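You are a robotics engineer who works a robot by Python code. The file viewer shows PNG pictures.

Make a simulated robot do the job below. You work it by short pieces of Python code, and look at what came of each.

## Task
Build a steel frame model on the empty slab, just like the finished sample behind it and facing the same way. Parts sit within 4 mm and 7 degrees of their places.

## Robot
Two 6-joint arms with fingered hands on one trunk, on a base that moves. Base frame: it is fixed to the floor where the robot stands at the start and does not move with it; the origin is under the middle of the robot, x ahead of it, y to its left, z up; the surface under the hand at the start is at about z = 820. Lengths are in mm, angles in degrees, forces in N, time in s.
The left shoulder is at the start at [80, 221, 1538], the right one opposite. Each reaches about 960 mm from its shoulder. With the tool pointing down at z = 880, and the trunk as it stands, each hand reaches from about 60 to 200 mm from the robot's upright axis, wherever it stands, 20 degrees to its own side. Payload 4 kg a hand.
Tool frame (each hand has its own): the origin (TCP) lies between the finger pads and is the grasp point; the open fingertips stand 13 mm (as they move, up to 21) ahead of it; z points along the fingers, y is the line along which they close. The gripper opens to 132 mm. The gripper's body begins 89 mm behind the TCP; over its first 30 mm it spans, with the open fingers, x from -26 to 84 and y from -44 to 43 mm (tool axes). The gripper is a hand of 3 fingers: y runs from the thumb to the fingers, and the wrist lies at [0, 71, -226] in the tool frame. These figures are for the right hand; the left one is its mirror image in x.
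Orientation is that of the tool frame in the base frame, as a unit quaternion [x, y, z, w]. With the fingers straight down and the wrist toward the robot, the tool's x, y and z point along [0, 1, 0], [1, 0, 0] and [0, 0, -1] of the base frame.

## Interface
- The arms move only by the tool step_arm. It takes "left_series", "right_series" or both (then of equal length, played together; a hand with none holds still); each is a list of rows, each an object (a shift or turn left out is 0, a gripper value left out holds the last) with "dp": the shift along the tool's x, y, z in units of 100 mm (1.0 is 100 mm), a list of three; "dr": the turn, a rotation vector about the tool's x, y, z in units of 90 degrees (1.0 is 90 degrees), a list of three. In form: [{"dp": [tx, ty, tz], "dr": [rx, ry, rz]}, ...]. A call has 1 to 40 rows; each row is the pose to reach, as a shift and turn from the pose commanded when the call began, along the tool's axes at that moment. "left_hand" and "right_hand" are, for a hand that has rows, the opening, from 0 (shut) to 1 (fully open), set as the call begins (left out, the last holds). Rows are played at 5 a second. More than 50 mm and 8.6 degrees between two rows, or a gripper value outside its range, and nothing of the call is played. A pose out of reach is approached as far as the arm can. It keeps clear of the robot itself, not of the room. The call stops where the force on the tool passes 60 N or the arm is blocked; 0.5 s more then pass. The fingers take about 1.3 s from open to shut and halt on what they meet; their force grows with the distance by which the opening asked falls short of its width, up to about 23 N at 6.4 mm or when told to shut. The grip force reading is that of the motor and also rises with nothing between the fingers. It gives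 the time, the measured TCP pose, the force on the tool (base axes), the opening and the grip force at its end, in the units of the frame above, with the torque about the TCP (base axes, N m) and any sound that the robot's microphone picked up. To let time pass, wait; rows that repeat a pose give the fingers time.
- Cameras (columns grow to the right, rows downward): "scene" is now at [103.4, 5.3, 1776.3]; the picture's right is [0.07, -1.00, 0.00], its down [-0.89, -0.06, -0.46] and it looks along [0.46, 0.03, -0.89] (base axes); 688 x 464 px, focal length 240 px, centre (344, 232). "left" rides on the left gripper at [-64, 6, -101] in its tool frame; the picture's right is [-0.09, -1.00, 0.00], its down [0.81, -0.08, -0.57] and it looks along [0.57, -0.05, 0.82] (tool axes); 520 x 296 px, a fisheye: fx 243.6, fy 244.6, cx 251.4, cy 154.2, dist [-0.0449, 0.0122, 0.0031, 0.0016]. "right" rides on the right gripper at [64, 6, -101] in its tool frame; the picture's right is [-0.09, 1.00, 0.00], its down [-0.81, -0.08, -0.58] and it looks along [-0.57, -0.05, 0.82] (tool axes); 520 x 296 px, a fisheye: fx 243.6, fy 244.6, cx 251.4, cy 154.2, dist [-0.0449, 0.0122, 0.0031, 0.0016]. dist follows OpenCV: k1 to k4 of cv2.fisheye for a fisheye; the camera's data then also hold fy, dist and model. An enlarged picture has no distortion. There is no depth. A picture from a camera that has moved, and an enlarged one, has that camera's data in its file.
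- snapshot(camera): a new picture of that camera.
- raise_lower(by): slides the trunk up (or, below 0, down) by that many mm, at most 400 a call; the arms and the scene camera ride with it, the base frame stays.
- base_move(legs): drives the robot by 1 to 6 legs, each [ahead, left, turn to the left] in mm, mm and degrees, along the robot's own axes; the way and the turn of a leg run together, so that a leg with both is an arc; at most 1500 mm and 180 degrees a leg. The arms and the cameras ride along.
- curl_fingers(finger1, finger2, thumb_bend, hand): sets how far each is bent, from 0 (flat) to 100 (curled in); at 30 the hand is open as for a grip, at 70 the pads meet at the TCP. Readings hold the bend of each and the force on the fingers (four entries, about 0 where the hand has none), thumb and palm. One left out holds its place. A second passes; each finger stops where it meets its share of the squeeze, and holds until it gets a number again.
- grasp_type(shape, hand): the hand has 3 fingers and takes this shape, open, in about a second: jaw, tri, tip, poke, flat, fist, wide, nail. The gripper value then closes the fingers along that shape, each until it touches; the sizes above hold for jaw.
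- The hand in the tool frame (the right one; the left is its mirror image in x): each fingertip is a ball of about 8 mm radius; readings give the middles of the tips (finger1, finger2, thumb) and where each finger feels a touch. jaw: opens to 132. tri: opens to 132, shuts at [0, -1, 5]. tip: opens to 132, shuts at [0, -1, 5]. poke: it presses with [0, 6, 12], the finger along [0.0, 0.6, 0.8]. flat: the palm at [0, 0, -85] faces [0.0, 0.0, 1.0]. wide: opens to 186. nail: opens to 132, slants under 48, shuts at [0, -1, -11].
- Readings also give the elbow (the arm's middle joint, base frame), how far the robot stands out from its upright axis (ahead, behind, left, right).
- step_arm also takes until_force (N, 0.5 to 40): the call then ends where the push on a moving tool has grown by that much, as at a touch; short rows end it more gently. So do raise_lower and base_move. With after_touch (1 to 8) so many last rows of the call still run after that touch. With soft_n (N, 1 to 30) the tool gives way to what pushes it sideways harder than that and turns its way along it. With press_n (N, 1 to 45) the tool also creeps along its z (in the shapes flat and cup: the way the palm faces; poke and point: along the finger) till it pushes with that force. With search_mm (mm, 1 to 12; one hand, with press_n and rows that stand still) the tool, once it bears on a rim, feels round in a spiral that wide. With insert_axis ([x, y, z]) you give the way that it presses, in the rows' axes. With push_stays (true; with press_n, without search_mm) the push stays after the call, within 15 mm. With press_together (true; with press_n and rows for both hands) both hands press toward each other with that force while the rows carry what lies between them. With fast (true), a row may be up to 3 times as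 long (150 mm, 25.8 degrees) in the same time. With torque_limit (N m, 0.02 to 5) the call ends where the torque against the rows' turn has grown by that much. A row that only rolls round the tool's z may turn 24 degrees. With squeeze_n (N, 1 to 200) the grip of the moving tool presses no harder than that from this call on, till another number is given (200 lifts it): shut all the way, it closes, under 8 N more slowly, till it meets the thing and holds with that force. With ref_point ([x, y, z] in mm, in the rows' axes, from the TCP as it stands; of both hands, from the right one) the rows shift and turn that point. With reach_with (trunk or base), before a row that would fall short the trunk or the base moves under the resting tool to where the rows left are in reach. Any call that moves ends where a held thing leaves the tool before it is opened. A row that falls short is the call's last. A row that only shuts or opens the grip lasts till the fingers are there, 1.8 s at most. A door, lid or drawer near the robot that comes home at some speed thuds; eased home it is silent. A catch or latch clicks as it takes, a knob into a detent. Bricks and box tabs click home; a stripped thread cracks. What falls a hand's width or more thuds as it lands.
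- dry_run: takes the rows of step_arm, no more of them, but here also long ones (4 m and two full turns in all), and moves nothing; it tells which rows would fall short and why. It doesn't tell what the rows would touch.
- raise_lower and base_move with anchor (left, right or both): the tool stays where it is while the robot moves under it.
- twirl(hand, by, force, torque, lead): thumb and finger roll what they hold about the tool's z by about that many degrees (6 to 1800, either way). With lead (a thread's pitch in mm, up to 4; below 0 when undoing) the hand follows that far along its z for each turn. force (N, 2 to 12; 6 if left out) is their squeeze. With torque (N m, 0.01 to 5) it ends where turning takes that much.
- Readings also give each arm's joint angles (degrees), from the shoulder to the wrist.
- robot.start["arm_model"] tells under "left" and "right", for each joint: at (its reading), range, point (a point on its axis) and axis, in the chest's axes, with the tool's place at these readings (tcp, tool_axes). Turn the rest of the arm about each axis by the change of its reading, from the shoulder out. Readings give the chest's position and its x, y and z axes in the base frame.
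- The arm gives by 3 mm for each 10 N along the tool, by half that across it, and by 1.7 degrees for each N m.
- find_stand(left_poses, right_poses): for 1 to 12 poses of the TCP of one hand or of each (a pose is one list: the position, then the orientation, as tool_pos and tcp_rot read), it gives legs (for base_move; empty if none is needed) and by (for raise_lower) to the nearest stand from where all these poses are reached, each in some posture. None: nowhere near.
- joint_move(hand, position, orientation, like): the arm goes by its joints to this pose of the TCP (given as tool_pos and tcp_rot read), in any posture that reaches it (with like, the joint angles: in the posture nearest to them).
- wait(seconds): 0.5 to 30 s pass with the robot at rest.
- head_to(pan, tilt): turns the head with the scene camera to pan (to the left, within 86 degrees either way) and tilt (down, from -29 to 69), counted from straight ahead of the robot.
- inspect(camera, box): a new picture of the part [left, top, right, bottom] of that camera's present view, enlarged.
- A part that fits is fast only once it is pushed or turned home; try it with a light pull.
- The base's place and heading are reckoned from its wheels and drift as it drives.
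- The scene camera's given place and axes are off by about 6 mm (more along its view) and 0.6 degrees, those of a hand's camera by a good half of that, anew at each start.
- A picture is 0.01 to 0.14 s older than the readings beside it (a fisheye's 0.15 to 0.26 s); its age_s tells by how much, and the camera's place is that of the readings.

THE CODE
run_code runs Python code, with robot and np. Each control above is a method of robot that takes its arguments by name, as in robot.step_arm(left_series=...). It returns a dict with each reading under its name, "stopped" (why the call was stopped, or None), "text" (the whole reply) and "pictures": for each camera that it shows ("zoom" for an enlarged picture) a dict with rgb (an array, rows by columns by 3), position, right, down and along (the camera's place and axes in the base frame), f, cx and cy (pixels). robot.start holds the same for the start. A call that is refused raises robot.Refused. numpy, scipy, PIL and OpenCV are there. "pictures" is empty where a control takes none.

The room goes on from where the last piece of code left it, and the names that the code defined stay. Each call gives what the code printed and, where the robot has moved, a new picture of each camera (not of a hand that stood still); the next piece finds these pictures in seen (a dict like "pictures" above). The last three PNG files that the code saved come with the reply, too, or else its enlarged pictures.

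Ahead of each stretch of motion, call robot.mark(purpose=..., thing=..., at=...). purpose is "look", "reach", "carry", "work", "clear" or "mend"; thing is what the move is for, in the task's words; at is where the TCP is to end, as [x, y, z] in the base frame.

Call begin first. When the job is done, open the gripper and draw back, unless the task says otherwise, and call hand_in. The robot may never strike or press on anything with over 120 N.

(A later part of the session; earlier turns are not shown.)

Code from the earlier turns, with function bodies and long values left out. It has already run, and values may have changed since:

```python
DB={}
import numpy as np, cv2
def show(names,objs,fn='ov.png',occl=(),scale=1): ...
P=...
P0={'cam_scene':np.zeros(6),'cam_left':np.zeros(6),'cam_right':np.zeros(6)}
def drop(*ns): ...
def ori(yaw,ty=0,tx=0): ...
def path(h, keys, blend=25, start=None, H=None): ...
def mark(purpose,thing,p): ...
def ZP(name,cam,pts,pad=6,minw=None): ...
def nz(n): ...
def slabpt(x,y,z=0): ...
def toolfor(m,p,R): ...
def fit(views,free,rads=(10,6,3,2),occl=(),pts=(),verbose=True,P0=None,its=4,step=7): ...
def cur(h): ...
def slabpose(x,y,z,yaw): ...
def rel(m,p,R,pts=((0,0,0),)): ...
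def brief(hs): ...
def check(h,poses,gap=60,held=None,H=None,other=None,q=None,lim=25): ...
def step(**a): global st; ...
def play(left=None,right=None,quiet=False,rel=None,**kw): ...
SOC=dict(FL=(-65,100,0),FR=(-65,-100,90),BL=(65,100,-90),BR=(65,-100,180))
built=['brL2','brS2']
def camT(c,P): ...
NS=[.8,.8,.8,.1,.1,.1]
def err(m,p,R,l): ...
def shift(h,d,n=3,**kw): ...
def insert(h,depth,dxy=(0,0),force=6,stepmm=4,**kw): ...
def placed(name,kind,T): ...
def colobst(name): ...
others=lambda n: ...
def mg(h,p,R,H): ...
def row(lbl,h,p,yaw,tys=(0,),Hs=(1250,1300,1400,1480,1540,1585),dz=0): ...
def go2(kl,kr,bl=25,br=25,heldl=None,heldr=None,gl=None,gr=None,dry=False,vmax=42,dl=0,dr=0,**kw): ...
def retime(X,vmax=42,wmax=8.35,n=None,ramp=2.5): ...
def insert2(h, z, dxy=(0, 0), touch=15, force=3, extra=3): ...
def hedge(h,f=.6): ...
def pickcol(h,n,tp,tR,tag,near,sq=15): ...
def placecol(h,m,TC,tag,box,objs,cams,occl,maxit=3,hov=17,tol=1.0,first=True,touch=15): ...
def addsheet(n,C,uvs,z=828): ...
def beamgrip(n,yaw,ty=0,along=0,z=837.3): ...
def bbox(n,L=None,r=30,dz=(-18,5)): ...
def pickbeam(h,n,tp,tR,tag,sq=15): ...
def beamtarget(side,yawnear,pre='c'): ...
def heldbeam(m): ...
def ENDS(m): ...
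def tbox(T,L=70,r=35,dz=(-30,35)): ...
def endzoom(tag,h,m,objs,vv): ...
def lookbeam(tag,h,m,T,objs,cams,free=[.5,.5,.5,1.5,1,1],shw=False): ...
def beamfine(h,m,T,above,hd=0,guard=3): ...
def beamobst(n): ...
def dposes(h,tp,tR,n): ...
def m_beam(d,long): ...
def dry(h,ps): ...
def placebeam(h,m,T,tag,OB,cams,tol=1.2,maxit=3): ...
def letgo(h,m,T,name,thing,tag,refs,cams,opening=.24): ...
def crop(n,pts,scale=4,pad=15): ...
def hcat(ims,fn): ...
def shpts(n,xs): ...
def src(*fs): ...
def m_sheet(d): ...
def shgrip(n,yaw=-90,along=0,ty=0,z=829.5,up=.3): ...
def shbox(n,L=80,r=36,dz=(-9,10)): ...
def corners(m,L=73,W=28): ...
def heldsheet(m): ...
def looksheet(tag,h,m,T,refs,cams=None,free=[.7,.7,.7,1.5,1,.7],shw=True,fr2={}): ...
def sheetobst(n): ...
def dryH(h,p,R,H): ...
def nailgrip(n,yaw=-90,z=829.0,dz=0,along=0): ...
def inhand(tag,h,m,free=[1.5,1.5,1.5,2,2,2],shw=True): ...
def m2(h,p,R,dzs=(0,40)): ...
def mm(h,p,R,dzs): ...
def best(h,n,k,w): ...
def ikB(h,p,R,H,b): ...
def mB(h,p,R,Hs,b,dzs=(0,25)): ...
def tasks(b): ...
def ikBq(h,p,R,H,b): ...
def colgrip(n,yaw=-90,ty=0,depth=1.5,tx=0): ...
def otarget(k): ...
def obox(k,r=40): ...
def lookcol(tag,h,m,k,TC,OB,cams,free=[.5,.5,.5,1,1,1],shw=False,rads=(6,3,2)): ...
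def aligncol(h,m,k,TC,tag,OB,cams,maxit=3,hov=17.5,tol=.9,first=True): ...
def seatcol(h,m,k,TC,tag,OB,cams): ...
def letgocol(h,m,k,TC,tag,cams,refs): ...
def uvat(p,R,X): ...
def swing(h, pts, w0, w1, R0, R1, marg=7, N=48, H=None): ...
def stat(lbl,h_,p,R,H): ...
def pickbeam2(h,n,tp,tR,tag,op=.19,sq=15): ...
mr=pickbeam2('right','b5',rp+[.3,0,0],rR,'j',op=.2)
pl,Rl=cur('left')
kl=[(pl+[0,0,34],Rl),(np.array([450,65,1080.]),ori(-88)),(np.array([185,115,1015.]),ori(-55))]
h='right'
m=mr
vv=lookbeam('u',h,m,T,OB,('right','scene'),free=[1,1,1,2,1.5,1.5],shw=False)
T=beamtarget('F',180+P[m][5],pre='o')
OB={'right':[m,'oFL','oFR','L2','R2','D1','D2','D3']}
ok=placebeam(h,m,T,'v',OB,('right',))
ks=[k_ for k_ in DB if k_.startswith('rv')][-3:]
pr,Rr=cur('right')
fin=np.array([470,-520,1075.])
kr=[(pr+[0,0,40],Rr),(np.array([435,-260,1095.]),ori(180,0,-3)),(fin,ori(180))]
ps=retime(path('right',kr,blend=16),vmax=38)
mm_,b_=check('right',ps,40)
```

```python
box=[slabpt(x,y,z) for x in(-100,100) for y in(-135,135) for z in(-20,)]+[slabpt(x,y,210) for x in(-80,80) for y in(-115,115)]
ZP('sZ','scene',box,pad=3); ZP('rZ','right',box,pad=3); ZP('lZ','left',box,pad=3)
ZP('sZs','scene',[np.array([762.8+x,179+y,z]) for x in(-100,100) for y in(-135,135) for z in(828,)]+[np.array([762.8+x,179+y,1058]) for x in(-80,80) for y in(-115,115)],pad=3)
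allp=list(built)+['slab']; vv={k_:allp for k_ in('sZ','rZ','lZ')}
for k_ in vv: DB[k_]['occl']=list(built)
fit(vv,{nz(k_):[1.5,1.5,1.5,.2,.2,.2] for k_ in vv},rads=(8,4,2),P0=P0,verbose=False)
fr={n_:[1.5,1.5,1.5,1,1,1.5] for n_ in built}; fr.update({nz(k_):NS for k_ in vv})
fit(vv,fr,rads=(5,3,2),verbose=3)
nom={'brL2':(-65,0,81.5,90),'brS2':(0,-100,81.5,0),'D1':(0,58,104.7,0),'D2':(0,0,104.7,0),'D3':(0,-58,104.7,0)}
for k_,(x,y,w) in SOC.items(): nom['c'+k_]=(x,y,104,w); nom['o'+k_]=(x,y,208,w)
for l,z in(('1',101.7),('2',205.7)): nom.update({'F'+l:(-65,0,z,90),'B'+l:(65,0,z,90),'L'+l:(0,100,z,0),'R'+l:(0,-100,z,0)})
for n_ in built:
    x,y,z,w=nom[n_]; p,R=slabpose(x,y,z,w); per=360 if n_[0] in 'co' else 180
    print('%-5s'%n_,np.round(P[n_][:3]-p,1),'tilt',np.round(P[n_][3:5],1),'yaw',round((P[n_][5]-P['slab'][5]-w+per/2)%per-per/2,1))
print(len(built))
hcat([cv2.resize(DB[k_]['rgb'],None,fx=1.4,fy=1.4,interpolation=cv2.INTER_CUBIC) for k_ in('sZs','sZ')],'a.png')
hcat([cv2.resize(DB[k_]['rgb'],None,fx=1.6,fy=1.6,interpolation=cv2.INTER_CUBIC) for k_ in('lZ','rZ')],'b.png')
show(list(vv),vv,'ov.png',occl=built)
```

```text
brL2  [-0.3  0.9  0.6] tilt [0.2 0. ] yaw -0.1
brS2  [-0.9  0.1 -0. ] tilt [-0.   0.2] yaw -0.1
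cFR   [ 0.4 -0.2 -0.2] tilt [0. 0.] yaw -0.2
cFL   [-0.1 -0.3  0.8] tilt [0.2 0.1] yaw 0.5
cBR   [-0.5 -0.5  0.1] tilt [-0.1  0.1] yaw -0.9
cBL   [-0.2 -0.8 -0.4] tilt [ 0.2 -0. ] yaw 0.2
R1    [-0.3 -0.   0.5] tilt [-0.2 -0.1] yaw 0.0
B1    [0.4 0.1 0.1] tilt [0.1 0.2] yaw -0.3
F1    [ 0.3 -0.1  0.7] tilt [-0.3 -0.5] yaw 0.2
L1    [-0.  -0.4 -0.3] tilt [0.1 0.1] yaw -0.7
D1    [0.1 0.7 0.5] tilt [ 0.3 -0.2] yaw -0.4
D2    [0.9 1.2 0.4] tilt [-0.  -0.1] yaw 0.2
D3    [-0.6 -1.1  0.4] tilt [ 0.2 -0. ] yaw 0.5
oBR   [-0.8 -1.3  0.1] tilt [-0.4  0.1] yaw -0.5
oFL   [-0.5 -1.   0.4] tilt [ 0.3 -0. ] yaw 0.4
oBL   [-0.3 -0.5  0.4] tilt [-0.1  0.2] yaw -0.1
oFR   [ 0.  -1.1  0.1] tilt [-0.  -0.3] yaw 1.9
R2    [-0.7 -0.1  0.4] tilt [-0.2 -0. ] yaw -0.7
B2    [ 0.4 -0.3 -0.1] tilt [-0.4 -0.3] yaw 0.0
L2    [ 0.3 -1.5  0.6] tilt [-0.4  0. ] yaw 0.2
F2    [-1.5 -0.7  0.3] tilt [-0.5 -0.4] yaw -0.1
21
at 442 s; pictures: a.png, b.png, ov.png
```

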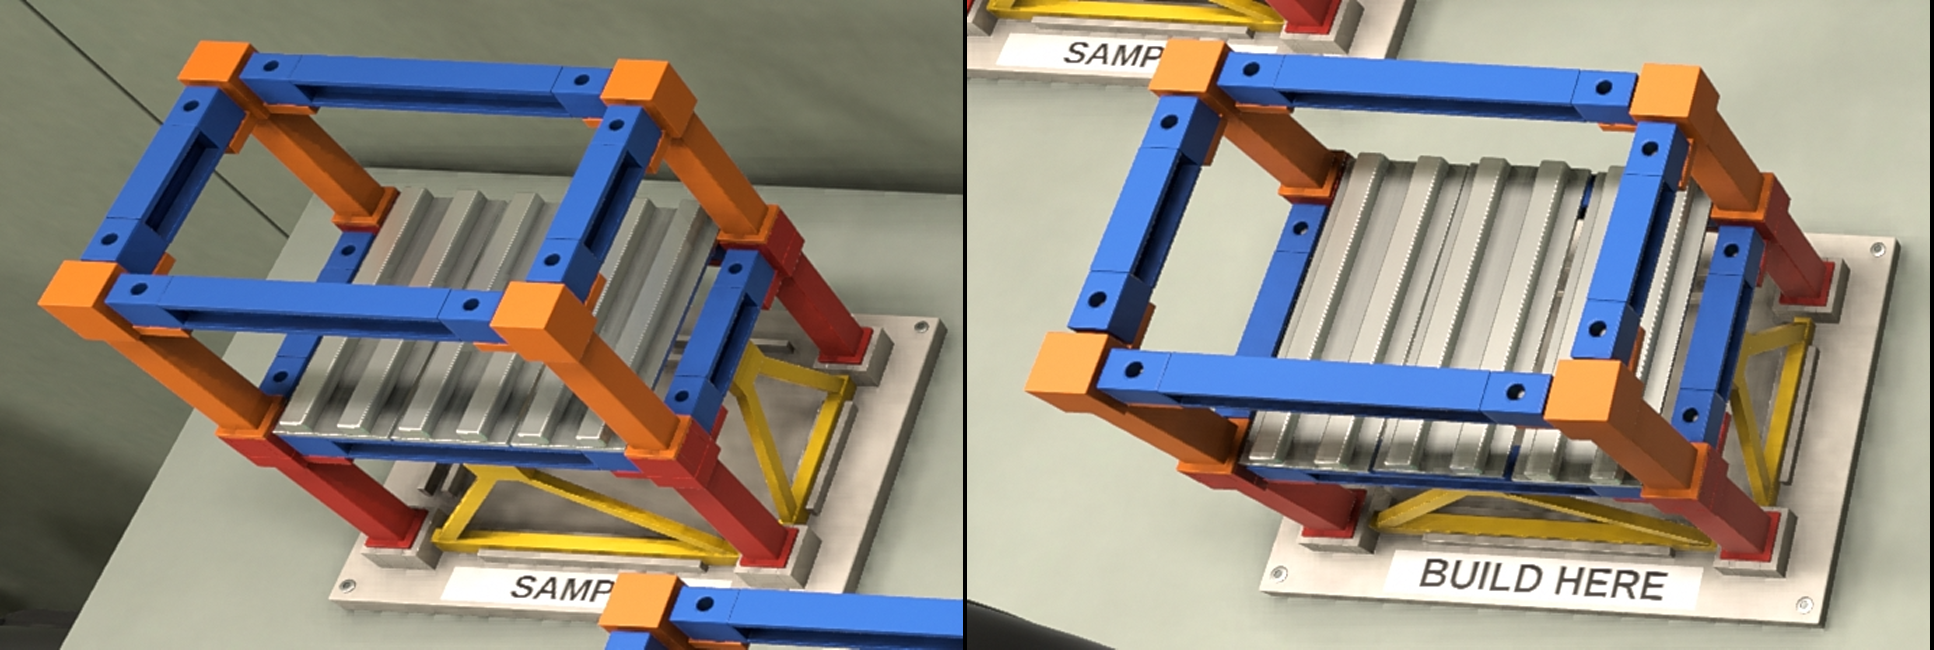

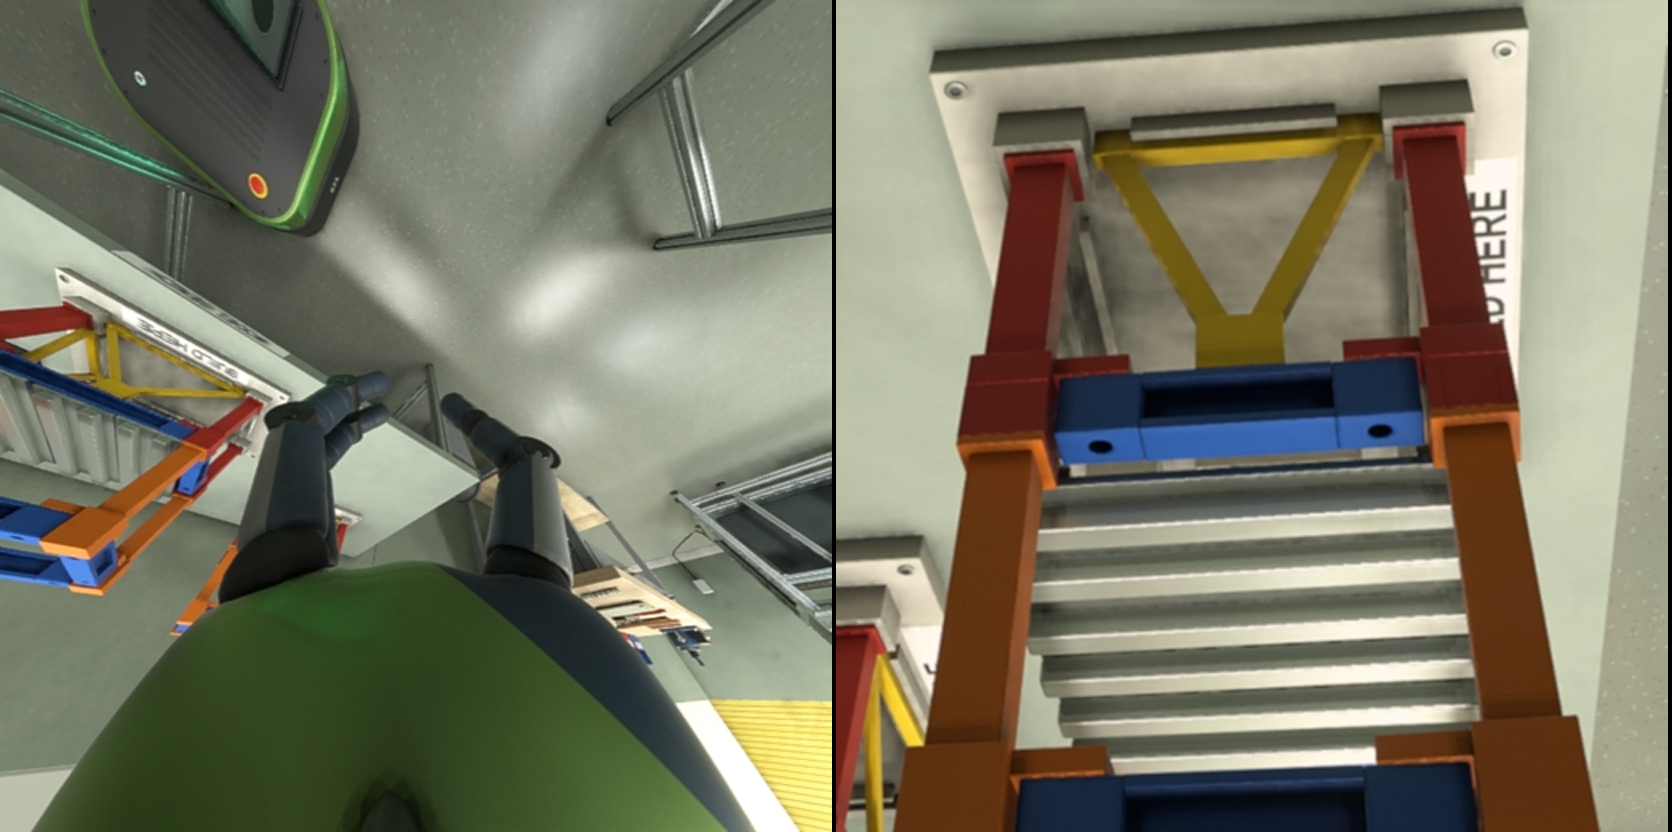

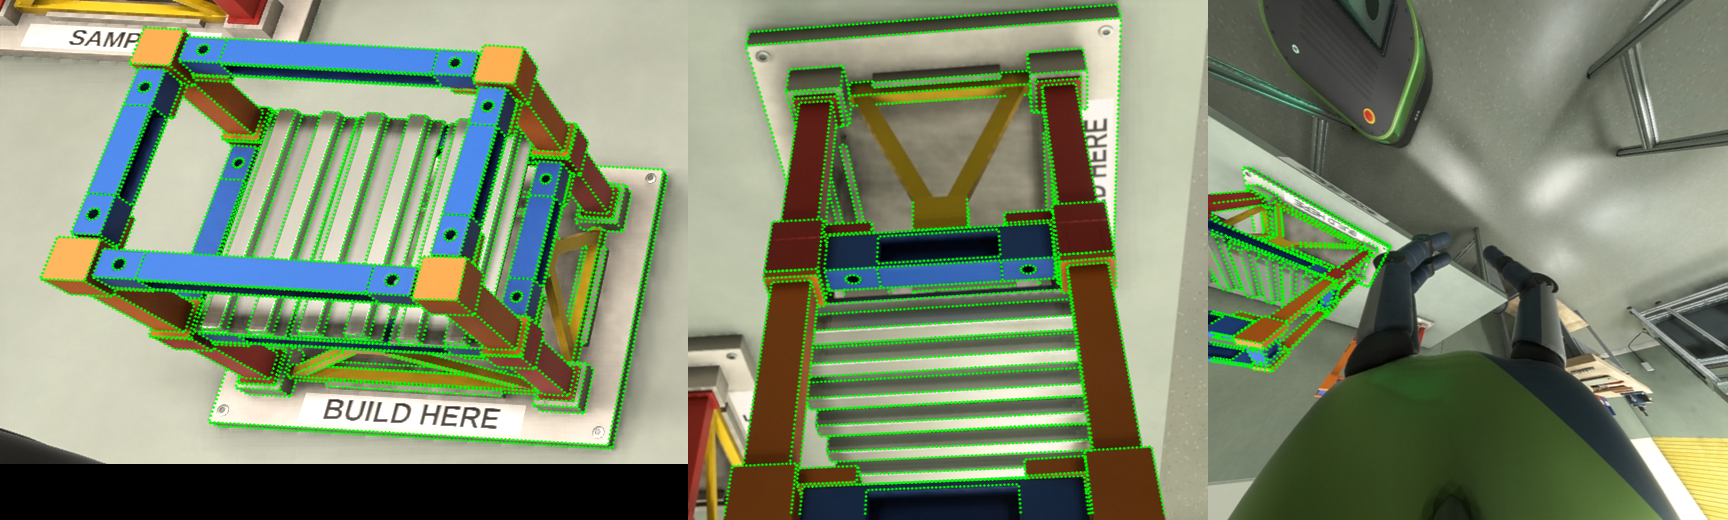

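```python
mark('clear','finished frame',cur('right')[0])
step(left_series=[dict(dp=[0,0,0])],right_series=[dict(dp=[0,0,0])],left_hand=1.0,right_hand=1.0); brief(['left','right'])
```

```text
left T [ 184.72  114.08 1011.9     0.13   -0.22  -55.28] F [ 0.48 -0.16  0.6 ] gap 130.2 ff [0.1, 0.1, 0.1, 0.0, 0.0, 0.1] q [  86.    4.    0.  109.  -24.  -81. -143.] 
right T [ 467.69 -522.87 1078.8    -0.06    0.1   179.94] F [-0.35 -0.61  0.  ] gap 131.3 ff [0.0, 0.0, 0.0, 0.0, 0.1, 0.0] q [ -51.   -1.    0.  126.  -30.  -96. -141.] 
t 443.3 H 1513.2 stopped  [] {}
at 443 s; pictures: scene, right, left
```

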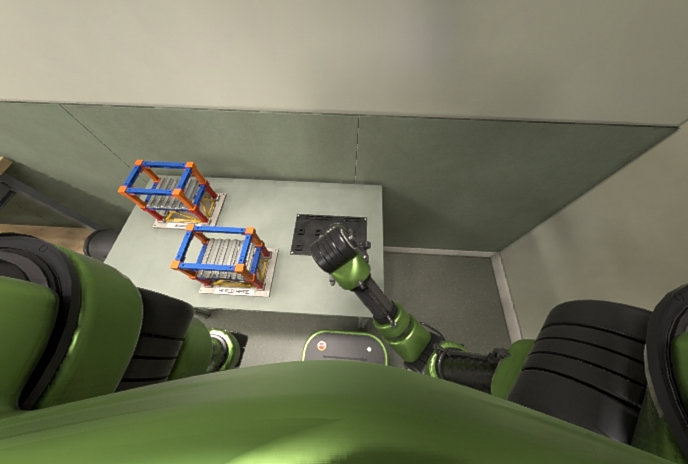

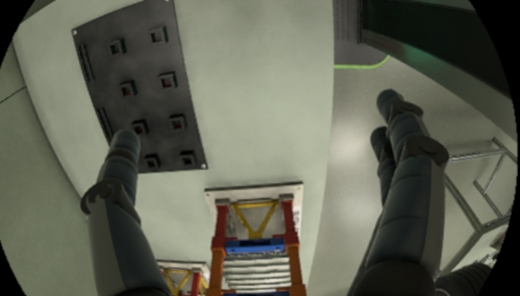

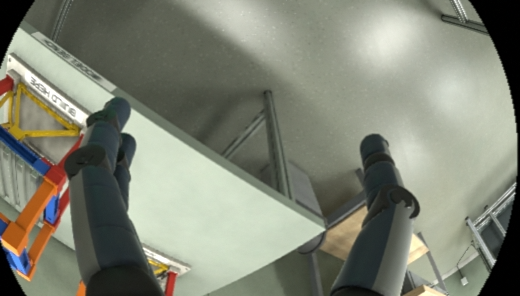

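Request:
hand_in()

```text
Handed in.
```

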